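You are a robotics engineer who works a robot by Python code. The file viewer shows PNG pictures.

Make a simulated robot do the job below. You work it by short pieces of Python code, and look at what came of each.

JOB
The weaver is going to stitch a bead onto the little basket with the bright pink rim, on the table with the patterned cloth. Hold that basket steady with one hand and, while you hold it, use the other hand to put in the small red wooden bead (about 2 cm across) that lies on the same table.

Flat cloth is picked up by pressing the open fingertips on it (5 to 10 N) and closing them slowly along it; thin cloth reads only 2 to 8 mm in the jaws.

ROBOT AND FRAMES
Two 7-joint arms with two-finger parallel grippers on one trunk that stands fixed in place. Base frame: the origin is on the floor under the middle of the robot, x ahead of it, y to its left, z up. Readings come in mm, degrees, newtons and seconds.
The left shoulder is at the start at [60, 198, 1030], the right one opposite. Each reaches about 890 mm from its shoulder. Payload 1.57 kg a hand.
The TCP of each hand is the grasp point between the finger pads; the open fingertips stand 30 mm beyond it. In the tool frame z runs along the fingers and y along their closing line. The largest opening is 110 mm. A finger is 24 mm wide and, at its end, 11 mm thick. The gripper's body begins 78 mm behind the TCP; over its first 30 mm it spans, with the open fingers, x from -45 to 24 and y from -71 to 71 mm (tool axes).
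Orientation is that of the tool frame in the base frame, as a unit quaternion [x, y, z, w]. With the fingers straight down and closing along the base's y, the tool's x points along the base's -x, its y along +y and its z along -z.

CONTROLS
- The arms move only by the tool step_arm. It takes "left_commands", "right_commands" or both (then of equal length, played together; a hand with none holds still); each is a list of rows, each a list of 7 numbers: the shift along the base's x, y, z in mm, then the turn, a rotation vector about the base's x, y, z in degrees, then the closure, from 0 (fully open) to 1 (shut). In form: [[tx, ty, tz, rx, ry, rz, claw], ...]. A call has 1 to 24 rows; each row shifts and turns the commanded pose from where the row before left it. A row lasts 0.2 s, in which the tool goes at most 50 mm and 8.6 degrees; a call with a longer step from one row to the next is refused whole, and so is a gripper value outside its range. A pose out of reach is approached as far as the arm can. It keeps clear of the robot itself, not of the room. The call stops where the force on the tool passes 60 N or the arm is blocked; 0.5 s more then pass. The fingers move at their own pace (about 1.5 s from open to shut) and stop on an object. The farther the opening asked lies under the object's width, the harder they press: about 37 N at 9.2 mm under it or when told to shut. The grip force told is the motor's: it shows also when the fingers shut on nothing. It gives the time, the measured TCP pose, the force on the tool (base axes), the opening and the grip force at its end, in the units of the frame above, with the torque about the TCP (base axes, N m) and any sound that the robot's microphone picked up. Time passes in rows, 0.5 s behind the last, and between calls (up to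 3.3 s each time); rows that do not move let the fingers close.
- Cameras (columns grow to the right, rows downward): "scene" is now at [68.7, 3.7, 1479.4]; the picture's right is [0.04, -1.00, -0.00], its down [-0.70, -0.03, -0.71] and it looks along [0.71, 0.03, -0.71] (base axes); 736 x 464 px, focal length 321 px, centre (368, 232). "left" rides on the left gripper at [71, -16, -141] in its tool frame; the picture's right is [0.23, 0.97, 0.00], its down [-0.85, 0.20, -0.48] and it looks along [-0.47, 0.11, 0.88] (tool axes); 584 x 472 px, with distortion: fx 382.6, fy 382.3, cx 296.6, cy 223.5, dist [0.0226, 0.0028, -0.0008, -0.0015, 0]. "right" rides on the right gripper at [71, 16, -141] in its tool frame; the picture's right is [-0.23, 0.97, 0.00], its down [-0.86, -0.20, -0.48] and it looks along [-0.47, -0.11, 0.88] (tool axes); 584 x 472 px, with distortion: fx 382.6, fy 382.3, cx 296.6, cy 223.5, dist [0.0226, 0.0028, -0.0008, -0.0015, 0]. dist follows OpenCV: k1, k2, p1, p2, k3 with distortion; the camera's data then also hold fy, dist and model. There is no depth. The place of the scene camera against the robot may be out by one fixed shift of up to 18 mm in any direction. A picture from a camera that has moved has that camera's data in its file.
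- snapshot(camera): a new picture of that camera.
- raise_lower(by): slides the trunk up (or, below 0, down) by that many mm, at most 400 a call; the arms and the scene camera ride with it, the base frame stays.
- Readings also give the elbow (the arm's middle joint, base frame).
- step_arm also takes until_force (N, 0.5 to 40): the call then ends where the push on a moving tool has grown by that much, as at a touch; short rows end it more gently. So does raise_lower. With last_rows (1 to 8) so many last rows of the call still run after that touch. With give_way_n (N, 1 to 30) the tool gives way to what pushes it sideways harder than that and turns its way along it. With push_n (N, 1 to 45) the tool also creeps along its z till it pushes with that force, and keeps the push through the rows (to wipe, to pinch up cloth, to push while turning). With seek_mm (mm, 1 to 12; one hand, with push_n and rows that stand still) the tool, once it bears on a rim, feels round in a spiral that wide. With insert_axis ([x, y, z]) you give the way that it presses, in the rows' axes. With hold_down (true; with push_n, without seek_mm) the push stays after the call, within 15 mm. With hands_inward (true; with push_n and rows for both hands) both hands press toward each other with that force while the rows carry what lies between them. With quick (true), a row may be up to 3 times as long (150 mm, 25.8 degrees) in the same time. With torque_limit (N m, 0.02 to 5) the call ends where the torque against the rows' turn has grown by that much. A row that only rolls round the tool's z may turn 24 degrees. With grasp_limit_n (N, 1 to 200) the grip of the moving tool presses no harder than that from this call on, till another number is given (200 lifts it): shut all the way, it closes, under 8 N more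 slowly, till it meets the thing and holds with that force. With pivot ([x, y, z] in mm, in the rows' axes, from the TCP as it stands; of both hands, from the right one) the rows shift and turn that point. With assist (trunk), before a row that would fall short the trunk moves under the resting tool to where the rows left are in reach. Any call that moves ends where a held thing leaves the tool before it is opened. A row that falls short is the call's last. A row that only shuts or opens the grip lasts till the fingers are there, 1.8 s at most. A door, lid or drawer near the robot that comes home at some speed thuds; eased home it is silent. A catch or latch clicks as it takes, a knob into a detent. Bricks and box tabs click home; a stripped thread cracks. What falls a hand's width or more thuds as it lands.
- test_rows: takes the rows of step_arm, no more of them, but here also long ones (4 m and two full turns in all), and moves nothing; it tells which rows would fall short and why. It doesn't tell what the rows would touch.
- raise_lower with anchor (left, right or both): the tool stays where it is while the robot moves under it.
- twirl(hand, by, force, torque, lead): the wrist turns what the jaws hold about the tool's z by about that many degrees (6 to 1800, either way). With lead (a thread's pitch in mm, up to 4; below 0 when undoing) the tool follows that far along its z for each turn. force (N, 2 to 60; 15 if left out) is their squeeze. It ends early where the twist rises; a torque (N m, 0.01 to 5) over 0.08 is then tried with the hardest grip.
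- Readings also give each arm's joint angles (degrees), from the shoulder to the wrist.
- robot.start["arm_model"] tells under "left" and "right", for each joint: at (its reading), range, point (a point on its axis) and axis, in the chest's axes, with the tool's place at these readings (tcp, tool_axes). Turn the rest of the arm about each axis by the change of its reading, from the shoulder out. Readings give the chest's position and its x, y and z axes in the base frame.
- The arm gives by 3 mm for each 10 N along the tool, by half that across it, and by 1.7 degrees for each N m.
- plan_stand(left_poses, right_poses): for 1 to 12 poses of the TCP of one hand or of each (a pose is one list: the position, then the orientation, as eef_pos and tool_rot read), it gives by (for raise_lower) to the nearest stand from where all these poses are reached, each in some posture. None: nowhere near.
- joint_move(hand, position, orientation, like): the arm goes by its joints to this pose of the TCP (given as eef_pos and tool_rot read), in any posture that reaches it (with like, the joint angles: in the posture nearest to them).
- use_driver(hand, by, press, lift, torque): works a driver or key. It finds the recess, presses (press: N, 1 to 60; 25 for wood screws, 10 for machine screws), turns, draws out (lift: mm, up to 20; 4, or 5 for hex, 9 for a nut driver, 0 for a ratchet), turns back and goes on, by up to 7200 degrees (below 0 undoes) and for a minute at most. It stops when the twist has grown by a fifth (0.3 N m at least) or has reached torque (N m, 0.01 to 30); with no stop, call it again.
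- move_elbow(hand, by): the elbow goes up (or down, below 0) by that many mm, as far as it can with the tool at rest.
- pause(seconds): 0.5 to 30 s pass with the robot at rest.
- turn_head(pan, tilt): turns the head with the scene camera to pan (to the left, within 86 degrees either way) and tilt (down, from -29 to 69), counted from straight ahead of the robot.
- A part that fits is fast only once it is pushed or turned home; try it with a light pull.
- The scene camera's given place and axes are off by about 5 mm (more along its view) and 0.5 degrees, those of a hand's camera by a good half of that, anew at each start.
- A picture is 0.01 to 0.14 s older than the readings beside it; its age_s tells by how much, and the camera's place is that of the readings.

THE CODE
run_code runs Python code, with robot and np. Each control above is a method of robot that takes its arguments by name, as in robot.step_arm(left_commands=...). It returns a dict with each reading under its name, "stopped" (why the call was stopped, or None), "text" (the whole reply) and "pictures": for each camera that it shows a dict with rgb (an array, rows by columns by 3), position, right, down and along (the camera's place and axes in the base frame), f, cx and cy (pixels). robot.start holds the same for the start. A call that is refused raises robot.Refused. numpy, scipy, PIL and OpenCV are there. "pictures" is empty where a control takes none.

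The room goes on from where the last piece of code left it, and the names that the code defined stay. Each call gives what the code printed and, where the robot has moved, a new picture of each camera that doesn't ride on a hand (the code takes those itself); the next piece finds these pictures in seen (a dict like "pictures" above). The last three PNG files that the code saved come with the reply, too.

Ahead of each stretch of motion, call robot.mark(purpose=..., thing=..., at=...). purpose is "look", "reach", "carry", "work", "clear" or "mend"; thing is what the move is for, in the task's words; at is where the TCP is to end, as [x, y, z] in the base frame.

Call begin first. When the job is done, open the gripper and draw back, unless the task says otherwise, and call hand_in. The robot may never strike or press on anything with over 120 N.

Request:
begin()

```text
The code runs in /workdir/runs/start0.
time: 0.0
left_eef_pos: [436.8, 151.4, 1036.2]
left_tool_rot: [0.0, 1.0, 0.0, -0.001]
left_force: [-0.8, 0.6, 0.0]
left_torque: [0.01, 0.0, -0.04]
left_opening: 110.3
left_grip_force: 0.1
left_joint angles: [-20.3, 6.3, -1.4, 104.1, -19.3, 77.1, 24.5]
left_elbow: [123.4, 278.7, 1323.6]
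right_eef_pos: [470.5, -226.4, 1053.9]
right_tool_rot: [0.0, 1.0, 0.0, 0.0]
right_force: [-0.3, 0.4, -0.2]
right_torque: [-0.04, -0.01, 0.03]
right_opening: 110.0
right_grip_force: 0.0
right_joint angles: [-39.9, 9.7, -34.7, 94.6, -14.7, 79.7, 8.5]
right_elbow: [135.9, -267.2, 1321.6]
trunk travel left (down, up): [-478.0, 112.0]
chest position: [0.1, 0.6, 1030.8]
chest axes: [[1.0, 0.0, -0.0013], [0.0, 1.0, 0.0001], [0.0013, -0.0001, 1.0]]
head pan, tilt: [2.2, 44.8]
at 0 s; pictures: scene
```

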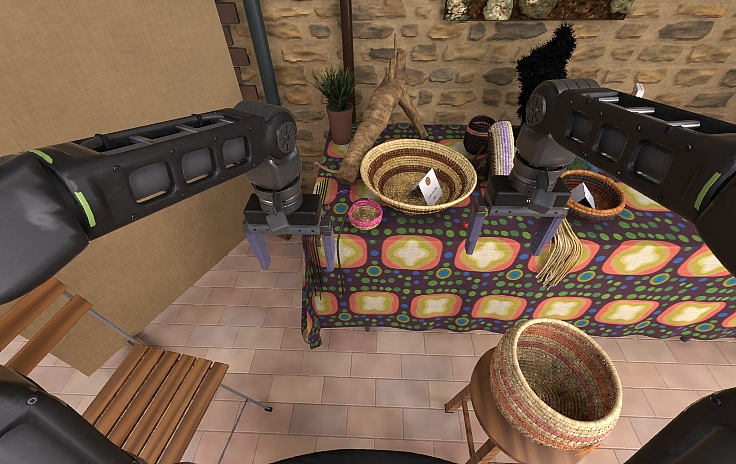

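```python
from PIL import Image
import numpy as np, cv2
print(robot.start.keys())
for k,v in robot.start.items():
    if k not in('pictures','text'): print(k,v)
S={}
for c in ['scene','left','right']:
    r=robot.snapshot(camera=c)
    p=r['pictures'][c]; S[c]=p
    print(c,{k:v for k,v in p.items() if k!='rgb'})
im=Image.fromarray(S['scene']['rgb'])
im.crop((290,100,736,350)).resize((446*3,250*3),Image.LANCZOS).save('a.png')
Image.fromarray(S['left']['rgb']).resize((1168,944),Image.LANCZOS).save('l.png')
Image.fromarray(S['right']['rgb']).resize((1168,944),Image.LANCZOS).save('r.png')
```

```text
dict_keys(['stopped', 'text', 'time', 'left_eef_pos', 'left_tool_rot', 'left_force', 'left_torque', 'left_opening', 'left_grip_force', 'left_joint angles', 'left_elbow', 'right_eef_pos', 'right_tool_rot', 'right_force', 'right_torque', 'right_opening', 'right_grip_force', 'right_joint angles', 'right_elbow', 'trunk travel left (down, up)', 'chest position', 'chest axes', 'head pan, tilt', 'pictures', 'arm_model'])
stopped None
time 0.0
left_eef_pos [436.8, 151.4, 1036.2]
left_tool_rot [0.0, 1.0, 0.0, -0.001]
left_force [-0.8, 0.6, 0.0]
left_torque [0.01, 0.0, -0.04]
left_opening 110.3
left_grip_force 0.1
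left_joint angles [-20.3, 6.3, -1.4, 104.1, -19.3, 77.1, 24.5]
left_elbow [123.4, 278.7, 1323.6]
right_eef_pos [470.5, -226.4, 1053.9]
right_tool_rot [0.0, 1.0, 0.0, 0.0]
right_force [-0.3, 0.4, -0.2]
right_torque [-0.04, -0.01, 0.03]
right_opening 110.0
right_grip_force 0.0
right_joint angles [-39.9, 9.7, -34.7, 94.6, -14.7, 79.7, 8.5]
right_elbow [135.9, -267.2, 1321.6]
trunk travel left (down, up) [-478.0, 112.0]
chest position [0.1, 0.6, 1030.8]
chest axes [[1.0, 0.0, -0.0013], [0.0, 1.0, 0.0001], [0.0013, -0.0001, 1.0]]
head pan, tilt [2.2, 44.8]
arm_model {'left': {'at': [-20.27, 6.34, -1.38, 104.05, -19.28, 77.06, 24.46], 'range': [[-129.0, 129.0], [-84.0, 118.0], [-147.0, 147.0], [2.0, 147.0], [-164.0, 164.0], [-81.0, 81.0], [-172.0, 172.0]], 'point': [[58.8, 143.5, -150.3], [58.6, 198.5, 0.3], [68.1, 226.7, 87.8], [124.1, 280.2, 292.2], [231.0, 244.6, 301.6], [433.2, 152.6, 251.0], [433.3, 152.6, 181.0]], 'axis': [[-0.0013, 0.343, 0.9394], [0.3469, 0.8812, -0.3213], [-0.1023, -0.305, -0.9469], [0.3243, 0.8896, -0.3216], [-0.8875, 0.4038, 0.2222], [0.4142, 0.9102, 0.0003], [-0.0017, 0.0004, 1.0]], 'slides': [False, False, False, False, False, False, False], 'tcp': [433.6, 152.5, 8.0], 'tool_axes': [[-1.0, 0.0001, -0.0017], [0.0001, 1.0, -0.0004], [0.0017, -0.0004, -1.0]]}, 'right': {'at': [-39.93, 9.65, -34.67, 94.65, -14.7, 79.68, 8.46], 'range': [[-129.0, 129.0], [-84.0, 118.0], [-147.0, 147.0], [2.0, 147.0], [-164.0, 164.0], [-81.0, 81.0], [-172.0, 172.0]], 'point': [[58.8, -143.4, -150.2], [58.6, -198.3, 0.3], [70.4, -220.2, 89.3], [133.4, -266.7, 293.4], [245.3, -259.3, 308.8], [467.0, -226.2, 268.4], [467.2, -226.2, 198.4]], 'axis': [[0.0013, 0.3428, -0.9394], [-0.6423, 0.7203, 0.262], [0.1273, -0.2369, 0.9632], [-0.0983, 0.9633, 0.2499], [0.9734, 0.1452, -0.1771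], [-0.1475, 0.9891, 0.0], [0.0021, 0.0003, -1.0]], 'slides': [False, False, False, False, False, False, False], 'tcp': [467.5, -226.1, 25.4], 'tool_axes': [[-1.0, -0.0004, -0.0021], [-0.0004, 1.0, 0.0003], [0.0021, 0.0003, -1.0]]}}
scene {'position': array([  68.7,    3.7, 1479.4]), 'right': array([ 3.920e-02, -9.992e-01, -1.000e-04]), 'down': array([-0.7047, -0.0275, -0.709 ]), 'along': array([ 0.7084,  0.0279, -0.7052]), 'f': 321.1, 'cx': 368.0, 'cy': 232.0, 'age_s': 0.036}
left {'position': array([ 366.2,  137.4, 1177.6]), 'right': array([-2.276e-01,  9.738e-01,  5.000e-04]), 'down': array([0.8553, 0.1997, 0.4781]), 'along': array([ 0.4655,  0.1092, -0.8784]), 'f': 382.6, 'cx': 296.6, 'cy': 223.5, 'fy': 382.3, 'dist': array([ 0.0226,  0.0028, -0.0008, -0.0015,  0.    ]), 'model': 'radial', 'age_s': 0.026}
right {'position': array([ 399.5, -208.8, 1194.8]), 'right': array([0.2291, 0.9734, 0.0015]), 'down': array([ 0.8551, -0.202 ,  0.4775]), 'along': array([ 0.4651, -0.1082, -0.8786]), 'f': 382.6, 'cx': 296.6, 'cy': 223.5, 'fy': 382.3, 'dist': array([ 0.0226,  0.0028, -0.0008, -0.0015,  0.    ]), 'model': 'radial', 'age_s': 0.049}
at 0 s; pictures: a.png, l.png, r.png
```

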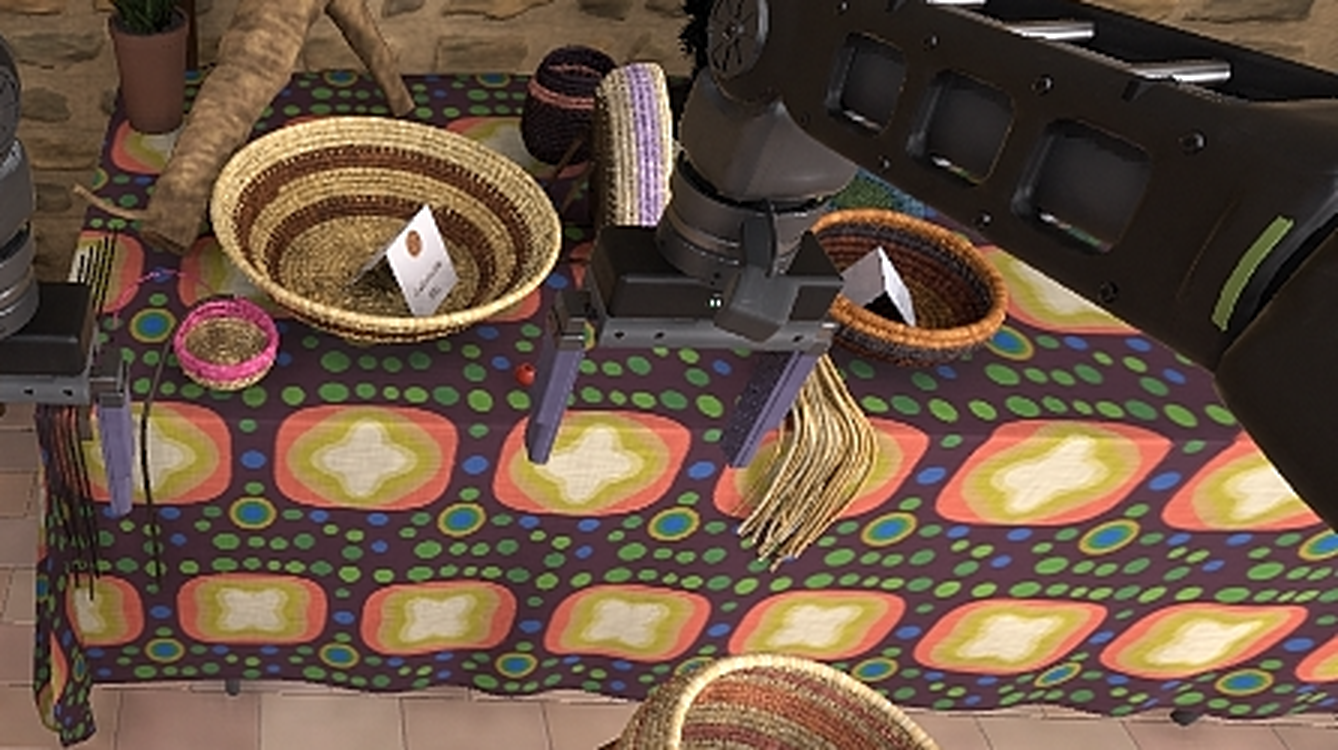

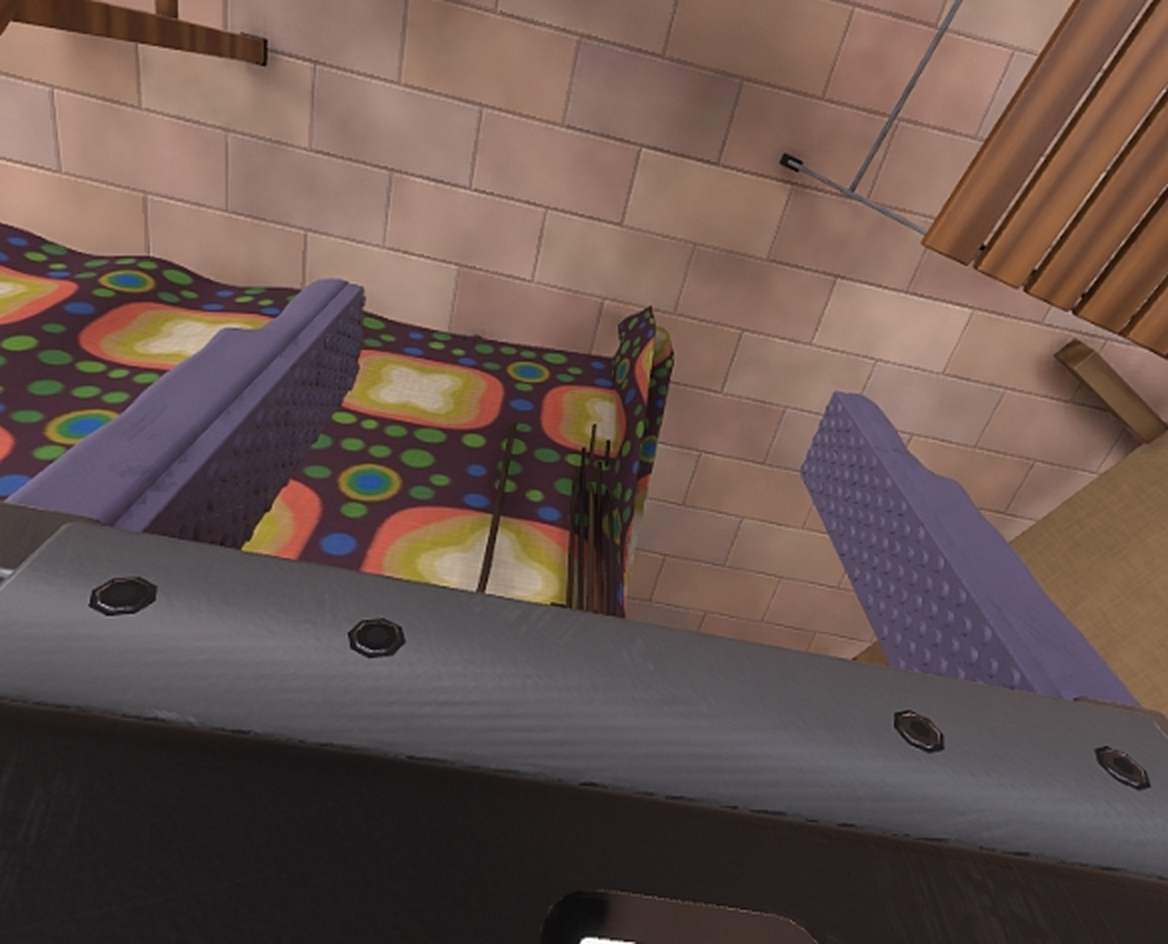

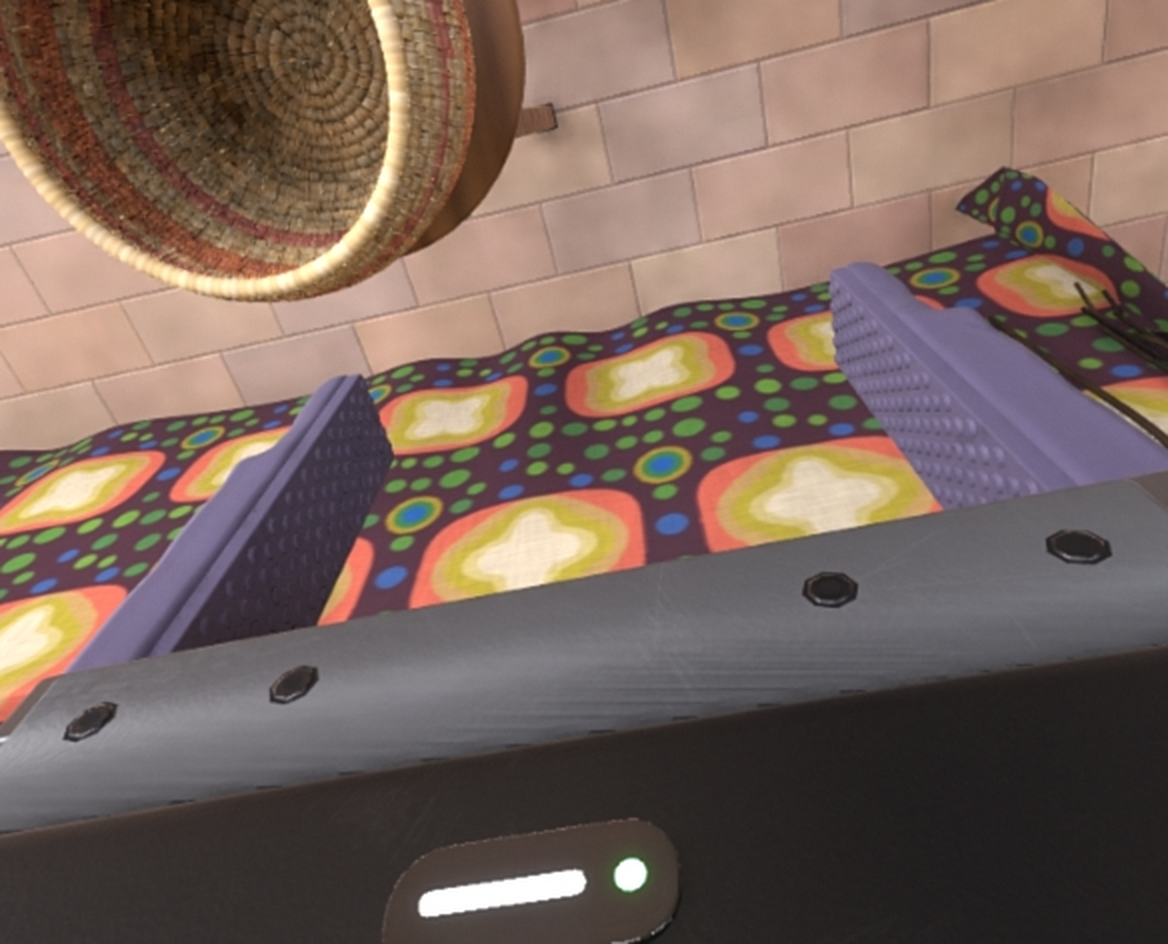

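```python
from scipy.spatial.transform import Rotation as R
def ray(p,u,v):
    if 'dist' in p:
        K=np.array([[p['f'],0,p['cx']],[0,p['fy'],p['cy']],[0,0,1]])
        x,y=cv2.undistortPoints(np.array([[[u,v]]],float),K,np.array(p['dist']))[0,0]
    else:
        x,y=(u-p['cx'])/p['f'],(v-p['cy'])/p['f']
    d=np.array(p['along'])+x*np.array(p['right'])+y*np.array(p['down'])
    return np.array(p['position'],float),d/np.linalg.norm(d)
def proj(p,X):
    X=np.atleast_2d(X)-np.array(p['position'])
    c=np.stack([X@p['right'],X@p['down'],X@p['along']],1)
    if 'dist' in p:
        K=np.array([[p['f'],0,p['cx']],[0,p['fy'],p['cy']],[0,0,1]])
        return cv2.projectPoints(c.astype(float),np.zeros(3),np.zeros(3),K,np.array(p['dist']))[0][:,0]
    return np.stack([p['cx']+p['f']*c[:,0]/c[:,2],p['cy']+p['f']*c[:,1]/c[:,2]],1)
def tri(obs):
    A=np.zeros((3,3));b=np.zeros(3);rs=[]
    for p,u,v in obs:
        o,d=ray(p,u,v);M=np.eye(3)-np.outer(d,d);A+=M;b+=M@o;rs.append((M,o))
    X=np.linalg.solve(A,b)
    return X.round(1),[round(float(np.linalg.norm(M@(X-o))),1) for M,o in rs]
def onz(p,u,v,z):
    o,d=ray(p,u,v);return o+d*(z-o[2])/d[2]
def crop(p,box,s,name):
    from PIL import ImageDraw
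    im=Image.fromarray(p['rgb']).crop(box).resize(((box[2]-box[0])*s,(box[3]-box[1])*s),Image.BICUBIC)
    d=ImageDraw.Draw(im)
    for x in range((box[0]//10+1)*10,box[2],10):
        d.line([((x-box[0]+.5)*s,0),((x-box[0]+.5)*s,8)],fill='white');d.text(((x-box[0])*s,10),str(x),fill='white')
    for y in range((box[1]//10+1)*10,box[3],10):
        d.line([(0,(y-box[1]+.5)*s),(8,(y-box[1]+.5)*s)],fill='white');d.text((10,(y-box[1])*s),str(y),fill='white')
    im.save(name)
sc=lambda x,y:(S['scene'],290+x/3-.33,100+y/3-.33)
L=lambda x,y:(S['left'],x/2-.25,y/2-.25)
Rr=lambda x,y:(S['right'],x/2-.25,y/2-.25)
print(tri([sc(252,512),L(369,482)]))
print(tri([sc(253,460),L(338,544)]))
print(tri([sc(461,519),L(81,427),Rr(663,465)]))
print(tri([sc(472,464),Rr(671,524)]))
print(tri([sc(673,523),Rr(414,514)]))
print(tri([sc(701,469),Rr(392,577)]))
print(tri([sc(164,650),L(528,372)]))
print(tri([sc(339,655),Rr(933,278)]))
print(tri([sc(516,664),Rr(737,321),L(128,281)]))
crop(S['scene'],(310,170,420,260),10,'a.png')
crop(S['scene'],(420,180,530,270),10,'b.png')
```

```text
(array([778.5,  15.1, 571. ]), [7.8, 7.8])
(array([789. ,  13.5, 654. ]), [6.2, 6.2])
(array([ 762.2, -226.2,  586.8]), [10.3, 5.0, 7.3])
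(array([ 739.3, -222.4,  713.8]), [7.4, 7.4])
(array([ 685.1, -415.6,  703.1]), [1.0, 1.0])
(array([ 664.9, -400.8,  809.3]), [0.2, 0.2])
(array([752.9, 135.8, 297.2]), [8.9, 8.9])
(array([539.3, -57.6, 740.3]), [35.1, 35.1])
(array([ 584.3, -181.1,  648.5]), [72.6, 39.7, 36.8])
at 0 s; pictures: a.png, b.png
```

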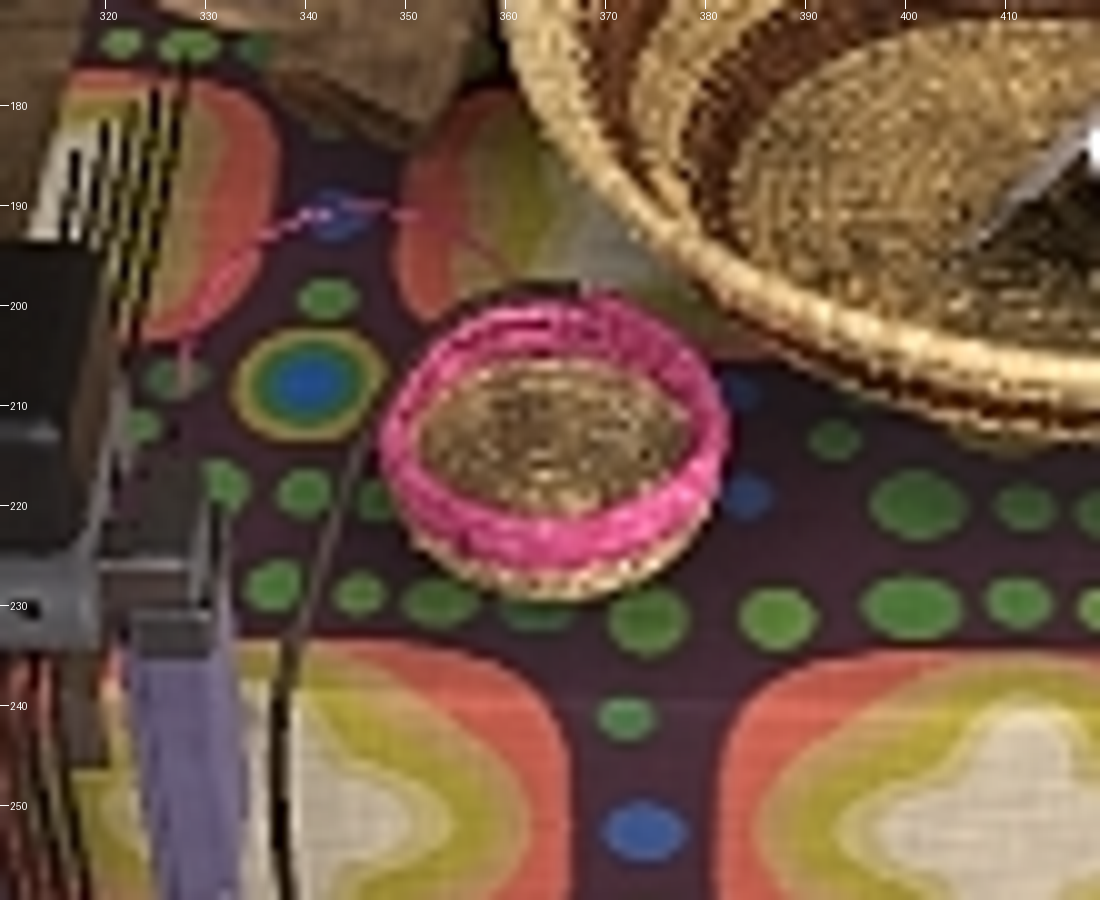

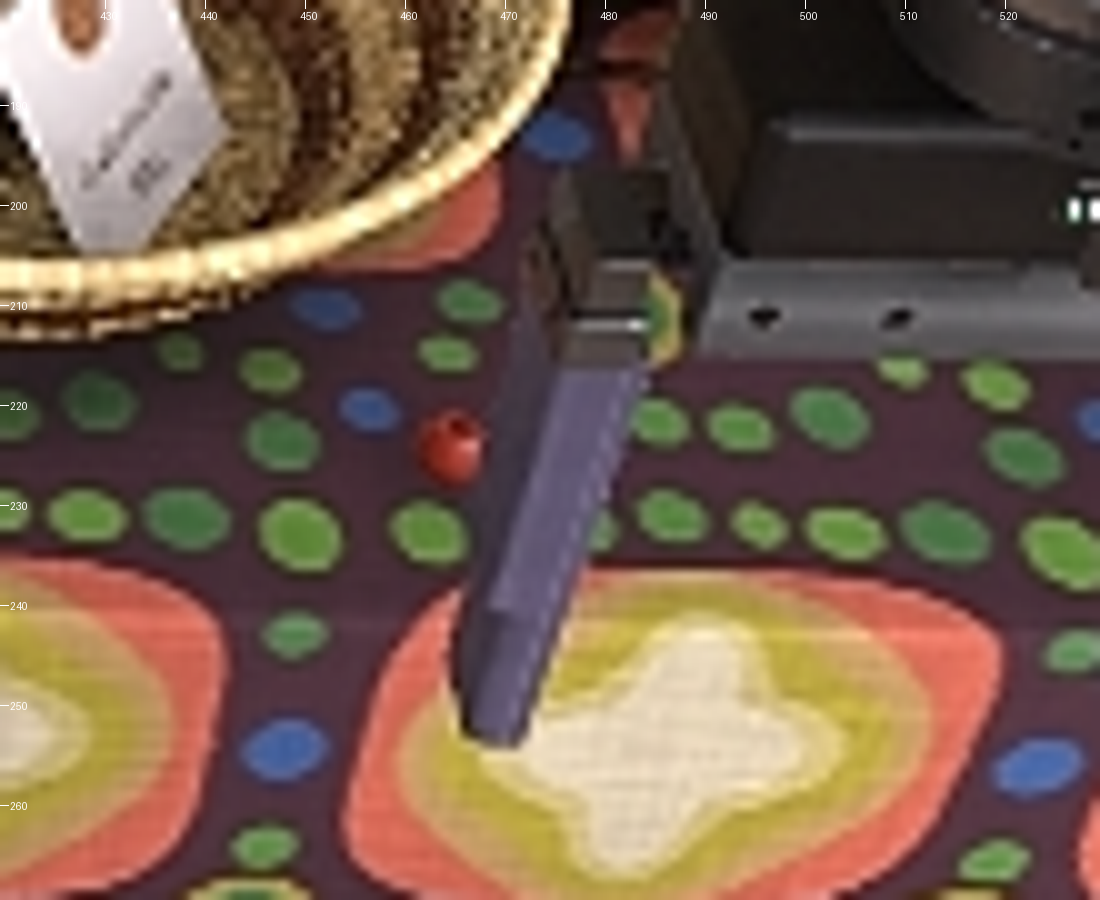

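```python
crop(S['scene'],(225,90,355,280),6,'a.png')
crop(S['scene'],(450,70,600,270),6,'b.png')
for z in (730,745,760):
    print(z,'edge',onz(S['scene'],372,240,z).round(),onz(S['scene'],510,242.7,z).round(),'bead',onz(S['scene'],464.6,224.3,z+10).round(),
      'rim',[onz(S['scene'],u,v,z+42).round() for u,v in [(347.5,213),(382.3,213),(365,199),(365,223)]])
print(tri([sc(164,650),L(528,372),Rr(933,278)]))
print(tri([sc(339,655),Rr(737,321)]))
print(tri([sc(516,664),Rr(550,356),L(128,281)]))
print(tri([L(528,372),Rr(933,278)]),tri([Rr(550,356),L(128,281)]),tri([L(81,427),Rr(663,465)]))
def rot(yaw,pitch,roll=0):
    # fingers along yaw, pitch below level; roll 0 = camera underneath
    return R.from_euler('z',yaw,degrees=True)*R.from_euler('y',90+pitch,degrees=True)*R.from_euler('z',roll,degrees=True)
print(rot(0,90).as_quat(),rot(0,30).as_matrix().round(2))
for roll in (0,180):
  for pitch in (25,35,40,45,50):
    for yaw in (15,30,45):
        try:
            r=robot.plan_stand(right_poses=[[850,30,790]+list(rot(yaw,pitch,roll).as_quat())])
            print(roll,pitch,yaw,r['text'][:150])
        except Exception as e: print(e)
```

```text
730 edge [785.  19. 730.] [ 791. -423.  730.] bead [ 861. -289.  740.] rim [array([866., 103., 772.]), array([871., -12., 772.]), array([942.,  49., 772.]), array([820.,  43., 772.])]
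745 edge [771.  19. 745.] [ 776. -414.  745.] bead [ 845. -283.  755.] rim [array([849., 101., 787.]), array([854., -12., 787.]), array([923.,  48., 787.]), array([804.,  42., 787.])]
760 edge [757.  18. 760.] [ 762. -406.  760.] bead [ 828. -277.  770.] rim [array([832.,  99., 802.]), array([837., -12., 802.]), array([905.,  47., 802.]), array([788.,  41., 802.])]
(array([757.1, 135.2, 281.9]), [10.7, 8.5, 7.0])
(array([ 729.4, -110.1,  343.5]), [4.7, 4.7])
(array([ 749.1, -344.8,  285.8]), [14.6, 9.2, 9.5])
(array([764.3, 143.1, 251.9]), [2.4, 2.4]) (array([ 753.5, -348. ,  259. ]), [4.0, 4.0]) (array([ 762.9, -226. ,  576.7]), [2.9, 2.9])
[0.000000e+00 1.000000e+00 0.000000e+00 6.123234e-17] [[-0.5   0.    0.87]
 [ 0.    1.    0.  ]
 [-0.87  0.   -0.5 ]]
0 25 15 by: -100.0
0 25 30 by: -100.0
0 25 45 by: None
0 35 15 by: None
0 35 30 by: None
0 35 45 by: None
0 40 15 by: None
0 40 30 by: None
0 40 45 by: None
0 45 15 by: None
0 45 30 by: None
0 45 45 by: None
0 50 15 by: None
0 50 30 by: None
0 50 45 by: None
180 25 15 by: -100.0
180 25 30 by: -100.0
180 25 45 by: None
180 35 15 by: None
180 35 30 by: None
180 35 45 by: None
180 40 15 by: None
180 40 30 by: None
180 40 45 by: None
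180 45 15 by: None
180 45 30 by: None
180 45 45 by: None
180 50 15 by: None
180 50 30 by: None
180 50 45 by: None
at 0 s; pictures: scene, a.png, b.png
```

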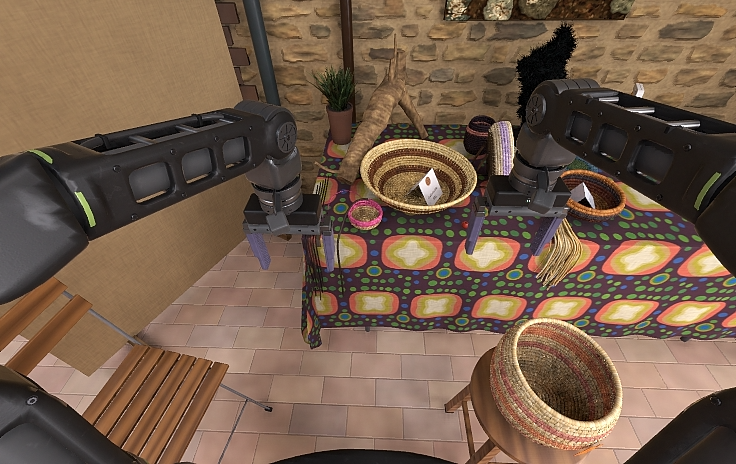

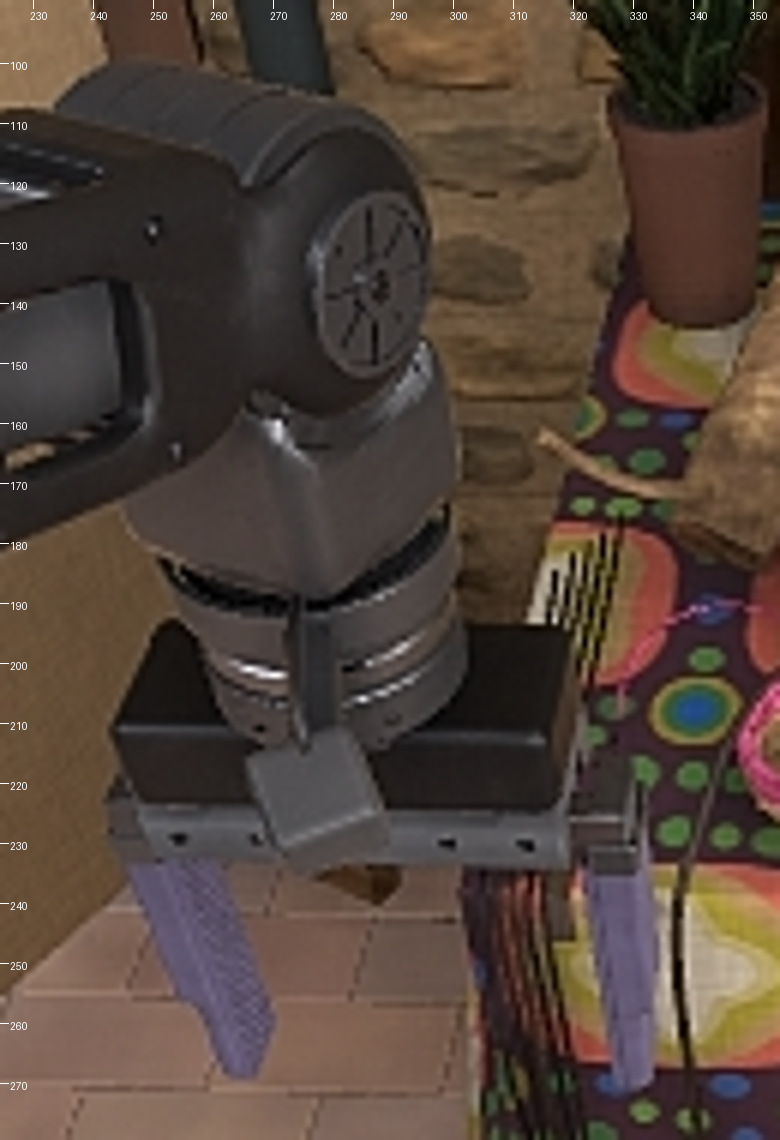

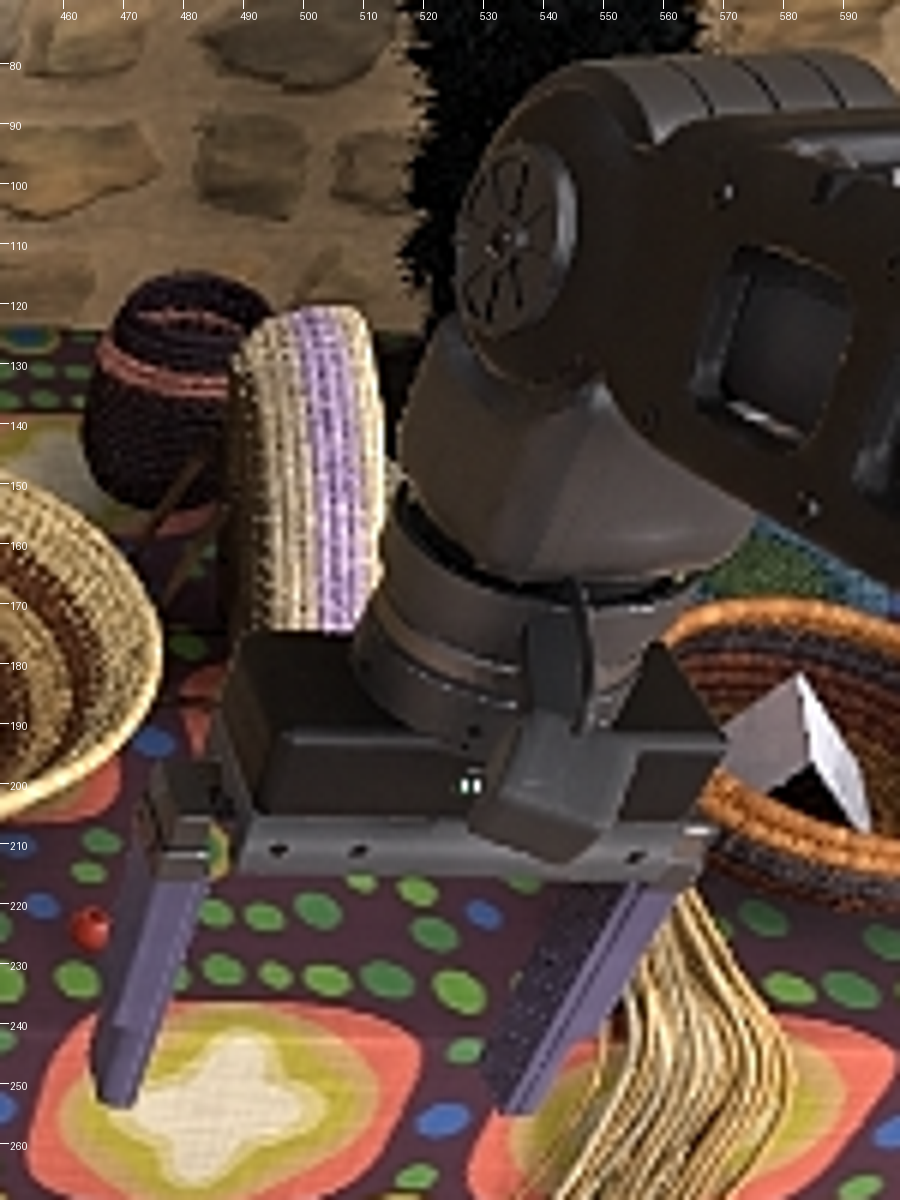

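```python
st=robot.start
def pose(st,h): return np.array(st[h+'_eef_pos'],float),R.from_quat(st[h+'_tool_rot'])
def ontool_y(p,u,v,P,Q,y):
    o,d=ray(p,u,v);o=Q.inv().apply(o-P);d=Q.inv().apply(d)
    return (o+d*(y-o[1])/d[1]).round(1)
P,Q=pose(st,'left')
for x,y in [(836,394),(801,468),(897,668),(1035,688),(362,287),(359,375),(245,548)]:
    print((x,y),ontool_y(*L(x,y),P,Q,55 if x>600 else -55))
P,Q=pose(st,'right')
for x,y in [(361,376),(393,455),(320,622),(165,652),(832,275),(836,357),(940,508)]:
    print((x,y),ontool_y(*Rr(x,y),P,Q,55 if x>600 else -55))
for h in ('left','right'):
    P,Q=pose(st,h)
    print(h,proj(S['scene'],P+Q.apply([[5,60.5,30],[5,-60.5,30]])).round(1))
crop(S['left'],(380,180,500,320),8,'a.png')
crop(S['right'],(100,170,220,320),8,'b.png')
# reach boundary
for roll in (0,180):
  for pitch in (20,25,30,35,40):
    row=[]
    for yaw in (15,25,35,45):
        lo,hi=760,920;by=None
        for i in range(6):
            m=(lo+hi)/2
            r=robot.plan_stand(right_poses=[[m,25,785]+list(rot(yaw,pitch,roll).as_quat())])
            if r['by'] is None: hi=m
            else: lo=m;by=r['by']
        row.append((lo,by))
    print(roll,pitch,row)
```

```text
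(836, 394) [13.5 55.  14.6]
(801, 468) [-7.3 55.  16.5]
(897, 668) [ -7.1  55.  -48.7]
(1035, 688) [ 13.8  55.  -72.4]
(362, 287) [  6.  -55.   36.2]
(359, 375) [-19.4 -55.   41.4]
(245, 548) [-20.7 -55.  -31.9]
(361, 376) [ 11.3 -55.   33.6]
(393, 455) [-11.3 -55.   33.1]
(320, 622) [-12.9 -55.  -29.1]
(165, 652) [ 12.5 -55.  -62.9]
(832, 275) [17.3 55.  12.9]
(836, 357) [-2.1 55.  15.5]
(940, 508) [ -4.5  55.  -41.2]
left [[263.7 271.8]
 [328.6 273.8]]
right [[467.4 257.8]
 [533.3 259.7]]
0 20 [(870.0, -200.0), (865.0, -100.0), (852.5, -200.0), (830.0, -200.0)]
0 25 [(862.5, -100.0), (857.5, -100.0), (845.0, -100.0), (825.0, -100.0)]
0 30 [(852.5, -100.0), (850.0, -100.0), (837.5, -100.0), (817.5, -100.0)]
0 35 [(840.0, -100.0), (837.5, -100.0), (827.5, -100.0), (807.5, -100.0)]
0 40 [(827.5, -100.0), (825.0, -100.0), (815.0, -100.0), (797.5, -100.0)]
180 20 [(870.0, -200.0), (865.0, -100.0), (852.5, -200.0), (830.0, -200.0)]
180 25 [(862.5, -100.0), (857.5, -100.0), (845.0, -100.0), (825.0, -100.0)]
180 30 [(852.5, -100.0), (850.0, -100.0), (837.5, -100.0), (817.5, -100.0)]
180 35 [(840.0, -100.0), (837.5, -100.0), (827.5, -100.0), (807.5, -100.0)]
180 40 [(827.5, -100.0), (825.0, -100.0), (815.0, -100.0), (797.5, -100.0)]
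at 0 s; pictures: scene, a.png, b.png
```

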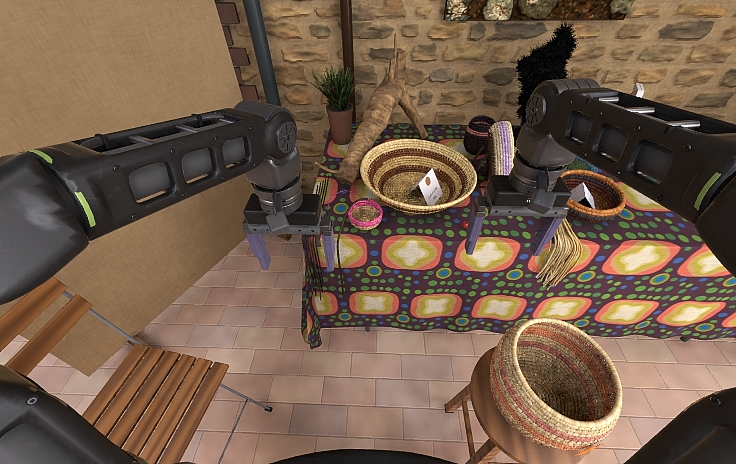

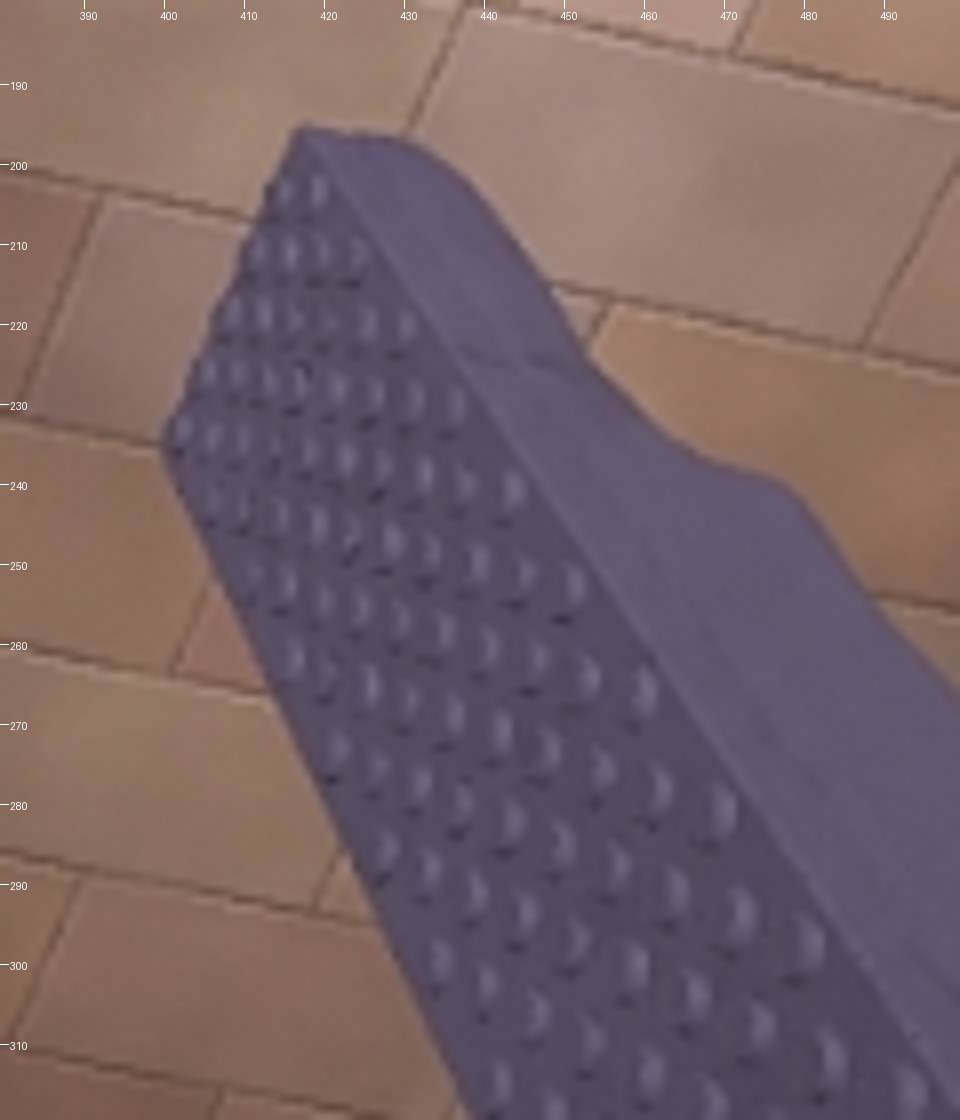

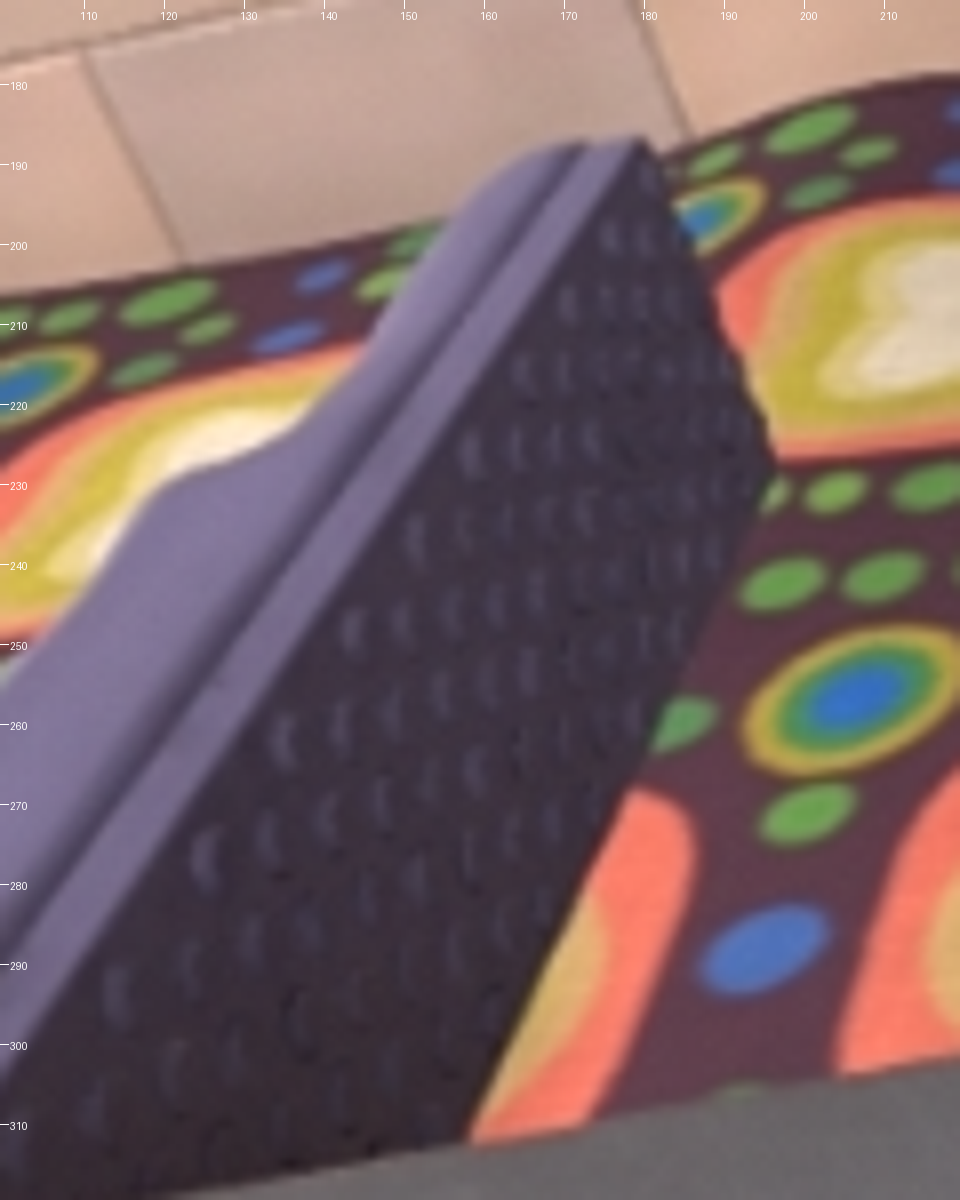

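```python
from scipy.optimize import least_squares
def rows_between(P0,Q0,P1,Q1,n,c0=0,c1=None):
    c1=c0 if c1 is None else c1
    d=(np.array(P1,float)-P0)/n; rv=(Q1*Q0.inv()).as_rotvec(degrees=True)/n
    return [[*map(float,d),*map(float,rv),float(c0+(c1-c0)*(i+1)/n)] for i in range(n)]
for h,tg in [('right',[(830,25,25,30),(850,25,25,30),(860,25,25,30),(870,25,25,30),(840,25,35,30),(850,25,35,30),(840,25,30,38),(830,-280,-5,30)]),('left',[(860,95,-20,30),(870,95,-30,30),(875,90,-35,30),(875,90,-35,25),(880,90,-40,25)])]:
    P,Q=pose(st,h)
    for x,y,yaw,pit in tg:
        r=robot.test_rows(**{h+'_commands':rows_between(P,Q,[x,y,785+125],rot(yaw,pit),16)})
        W=np.array([x,y,910])-rot(yaw,pit).apply([0,0,243])
        print(h,x,y,yaw,pit,round(np.linalg.norm(W-[60,198 if h=='left' else -198,1030])),r['text'][:400])
print(r.keys())
# stool basket rim
pts=[(S['scene'],u,v) for u,v in [(514,345),(545,321),(619,395),(585,424),(590,342),(530,385)]]+[Rr(x,y) for x,y in [(402,100),(380,5),(365,230),(260,290),(100,235),(10,140)]]
def f(q): return [np.linalg.norm(onz(*o,q[2])[:2]-q[:2])-q[3] for o in pts]
s=least_squares(f,[400,-400,750,100]);print(s.x.round(),s.fun.round())
```

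```text
right 830 25 25 30 595 every row is in reach
right 850 25 25 30 614 every row is in reach
right 860 25 25 30 624 every row is in reach
right 870 25 25 30 634 every row is in reach
right 840 25 35 30 616 every row is in reach
right 850 25 35 30 626 every row is in reach
right 840 25 30 38 628 every row is in reach
right 830 -280 -5 30 564 every row is in reach
left 860 95 -20 30 603 every row is in reach
left 870 95 -30 30 628 every row is in reach
left 875 90 -35 30 643 every row is in reach
left 875 90 -35 25 635 every row is in reach
left 880 90 -40 25 652 left hand would fall short: row 16 (row 16: the arm is stretched; short by 4.0 mm and 1.0 degrees; no clear posture reaches the last pose from here; it does with the tool turned by [10.0, -8.0, 27.0] degrees about the base axes; with assist the robot looks for a place from which the rows are in reach)
dict_keys(['stopped', 'text', 'left hand would fall short', 'pictures'])
[ 373. -404.  785.  103.] [ -2.   4.   5.   9.  -1. -10.   2.  -0.   3.   4.  -5.  -8.]
at 0 s; pictures: scene
```

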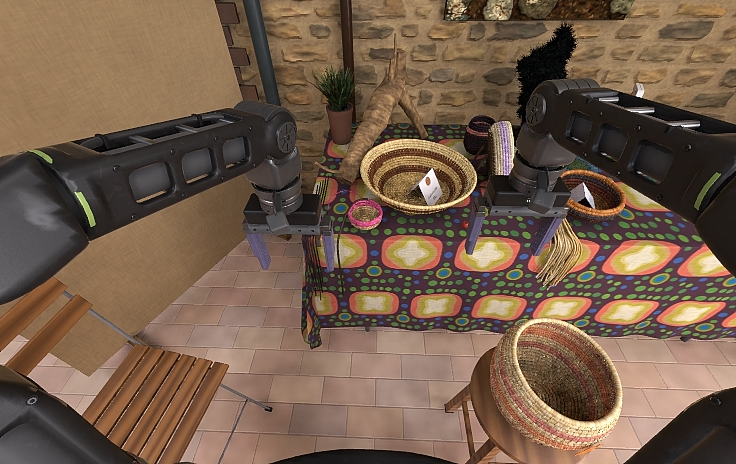

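```python
from scipy.spatial.transform import Slerp
def ease(n):
    t=np.linspace(0,1,n+1);return 0.25*t+0.75*(3*t**2-2*t**3)
def rows_ease(P0,Q0,P1,Q1,n,c0,c1=None):
    c1=c0 if c1 is None else c1
    s=ease(n);D=np.array(P1,float)-P0;rv=(Q1*Q0.inv()).as_rotvec(degrees=True)
    return [[*map(float,D*(s[i+1]-s[i])),*map(float,rv*(s[i+1]-s[i])),float(c0+(c1-c0)*(i+1)/n)] for i in range(n)]
def show(r):
    print('stopped',r['stopped'])
    for k,v in r.items():
        if k not in('pictures','text','stopped'): print(' ',k,v)
def snaps():
    return {c:robot.snapshot(camera=c)['pictures'][c] for c in ('scene','left','right')}
robot.mark(purpose='reach',thing='little basket with the bright pink rim (left hand) and red bead (right hand)',at=[765,145,850])
r=robot.raise_lower(by=-110);show(r)
S1=snaps();st1=r
PL,QL=pose(r,'left');PR,QR=pose(r,'right')
lc=rows_ease(PL,QL,[765,145,850],rot(-27,30),14,0,0.62)
rc=rows_ease(PR,QR,[715,-281,835],rot(0,30),14,0,0.58)
t=robot.test_rows(left_commands=lc,right_commands=rc);print(t['text'])
if 'every row' in t['text']:
    r=robot.step_arm(left_commands=lc,right_commands=rc);show(r)
    S2=snaps();st2=r
    Image.fromarray(S2['left']['rgb']).resize((1168,944),Image.LANCZOS).save('l.png')
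    Image.fromarray(S2['right']['rgb']).resize((1168,944),Image.LANCZOS).save('r.png')
```

```text
stopped None
  time 1.9
  left_eef_pos [436.4, 152.0, 927.3]
  left_tool_rot [0.0, 1.0, 0.0, -0.001]
  left_force [0.7, -0.1, 0.5]
  left_torque [0.05, 0.02, 0.0]
  left_opening 110.3
  left_grip_force 0.1
  left_joint angles [-20.0, 6.3, -0.9, 103.9, -19.3, 77.2, 24.5]
  left_elbow [126.4, 277.8, 1213.9]
  right_eef_pos [471.3, -226.7, 945.2]
  right_tool_rot [0.0, 1.0, 0.0, -0.001]
  right_force [-0.2, 0.4, 0.4]
  right_torque [-0.01, 0.0, 0.02]
  right_opening 110.0
  right_grip_force 0.1
  right_joint angles [-39.5, 9.7, -34.2, 94.5, -14.7, 79.9, 8.5]
  right_elbow [135.1, -267.4, 1212.9]
  trunk travel left (down, up) [-368.0, 222.0]
  chest position [2.0, -0.3, 919.7]
  chest axes [[1.0, 0.0, -0.0013], [0.0, 1.0, 0.0001], [0.0013, -0.0001, 1.0]]
  head pan, tilt [2.2, 44.8]
every row is in reach
stopped None
  time 5.9
  left_eef_pos [765.1, 145.1, 850.1]
  left_tool_rot [0.202, 0.842, -0.118, 0.486]
  left_force [0.8, 0.4, -0.1]
  left_torque [0.0, -0.02, 0.01]
  left_opening 41.8
  left_grip_force 0.1
  left_joint angles [23.5, 41.4, 30.3, 86.2, -9.0, 6.0, -37.4]
  left_elbow [274.3, 338.2, 1091.7]
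  right_eef_pos [713.4, -282.0, 834.2]
  right_tool_rot [0.0, 0.866, 0.002, 0.5]
  right_force [-1.3, 0.1, -0.5]
  right_torque [-0.02, -0.02, 0.01]
  right_opening 45.9
  right_grip_force 0.1
  right_joint angles [-9.3, 28.3, -21.5, 104.8, -15.6, -14.1, 1.9]
  right_elbow [237.9, -270.9, 1163.8]
  left joints allow a turn about the tool's z of [190.0, -280.0]
  right joints allow a turn about the tool's z of [330.0, -290.0]
  trunk travel left (down, up) [-368.0, 222.0]
  chest position [2.4, -0.0, 920.1]
  chest axes [[1.0, 0.0, -0.0023], [0.0, 1.0, 0.0], [0.0023, 0.0, 1.0]]
  head pan, tilt [2.2, 44.8]
at 6 s; pictures: scene, l.png, r.png
```

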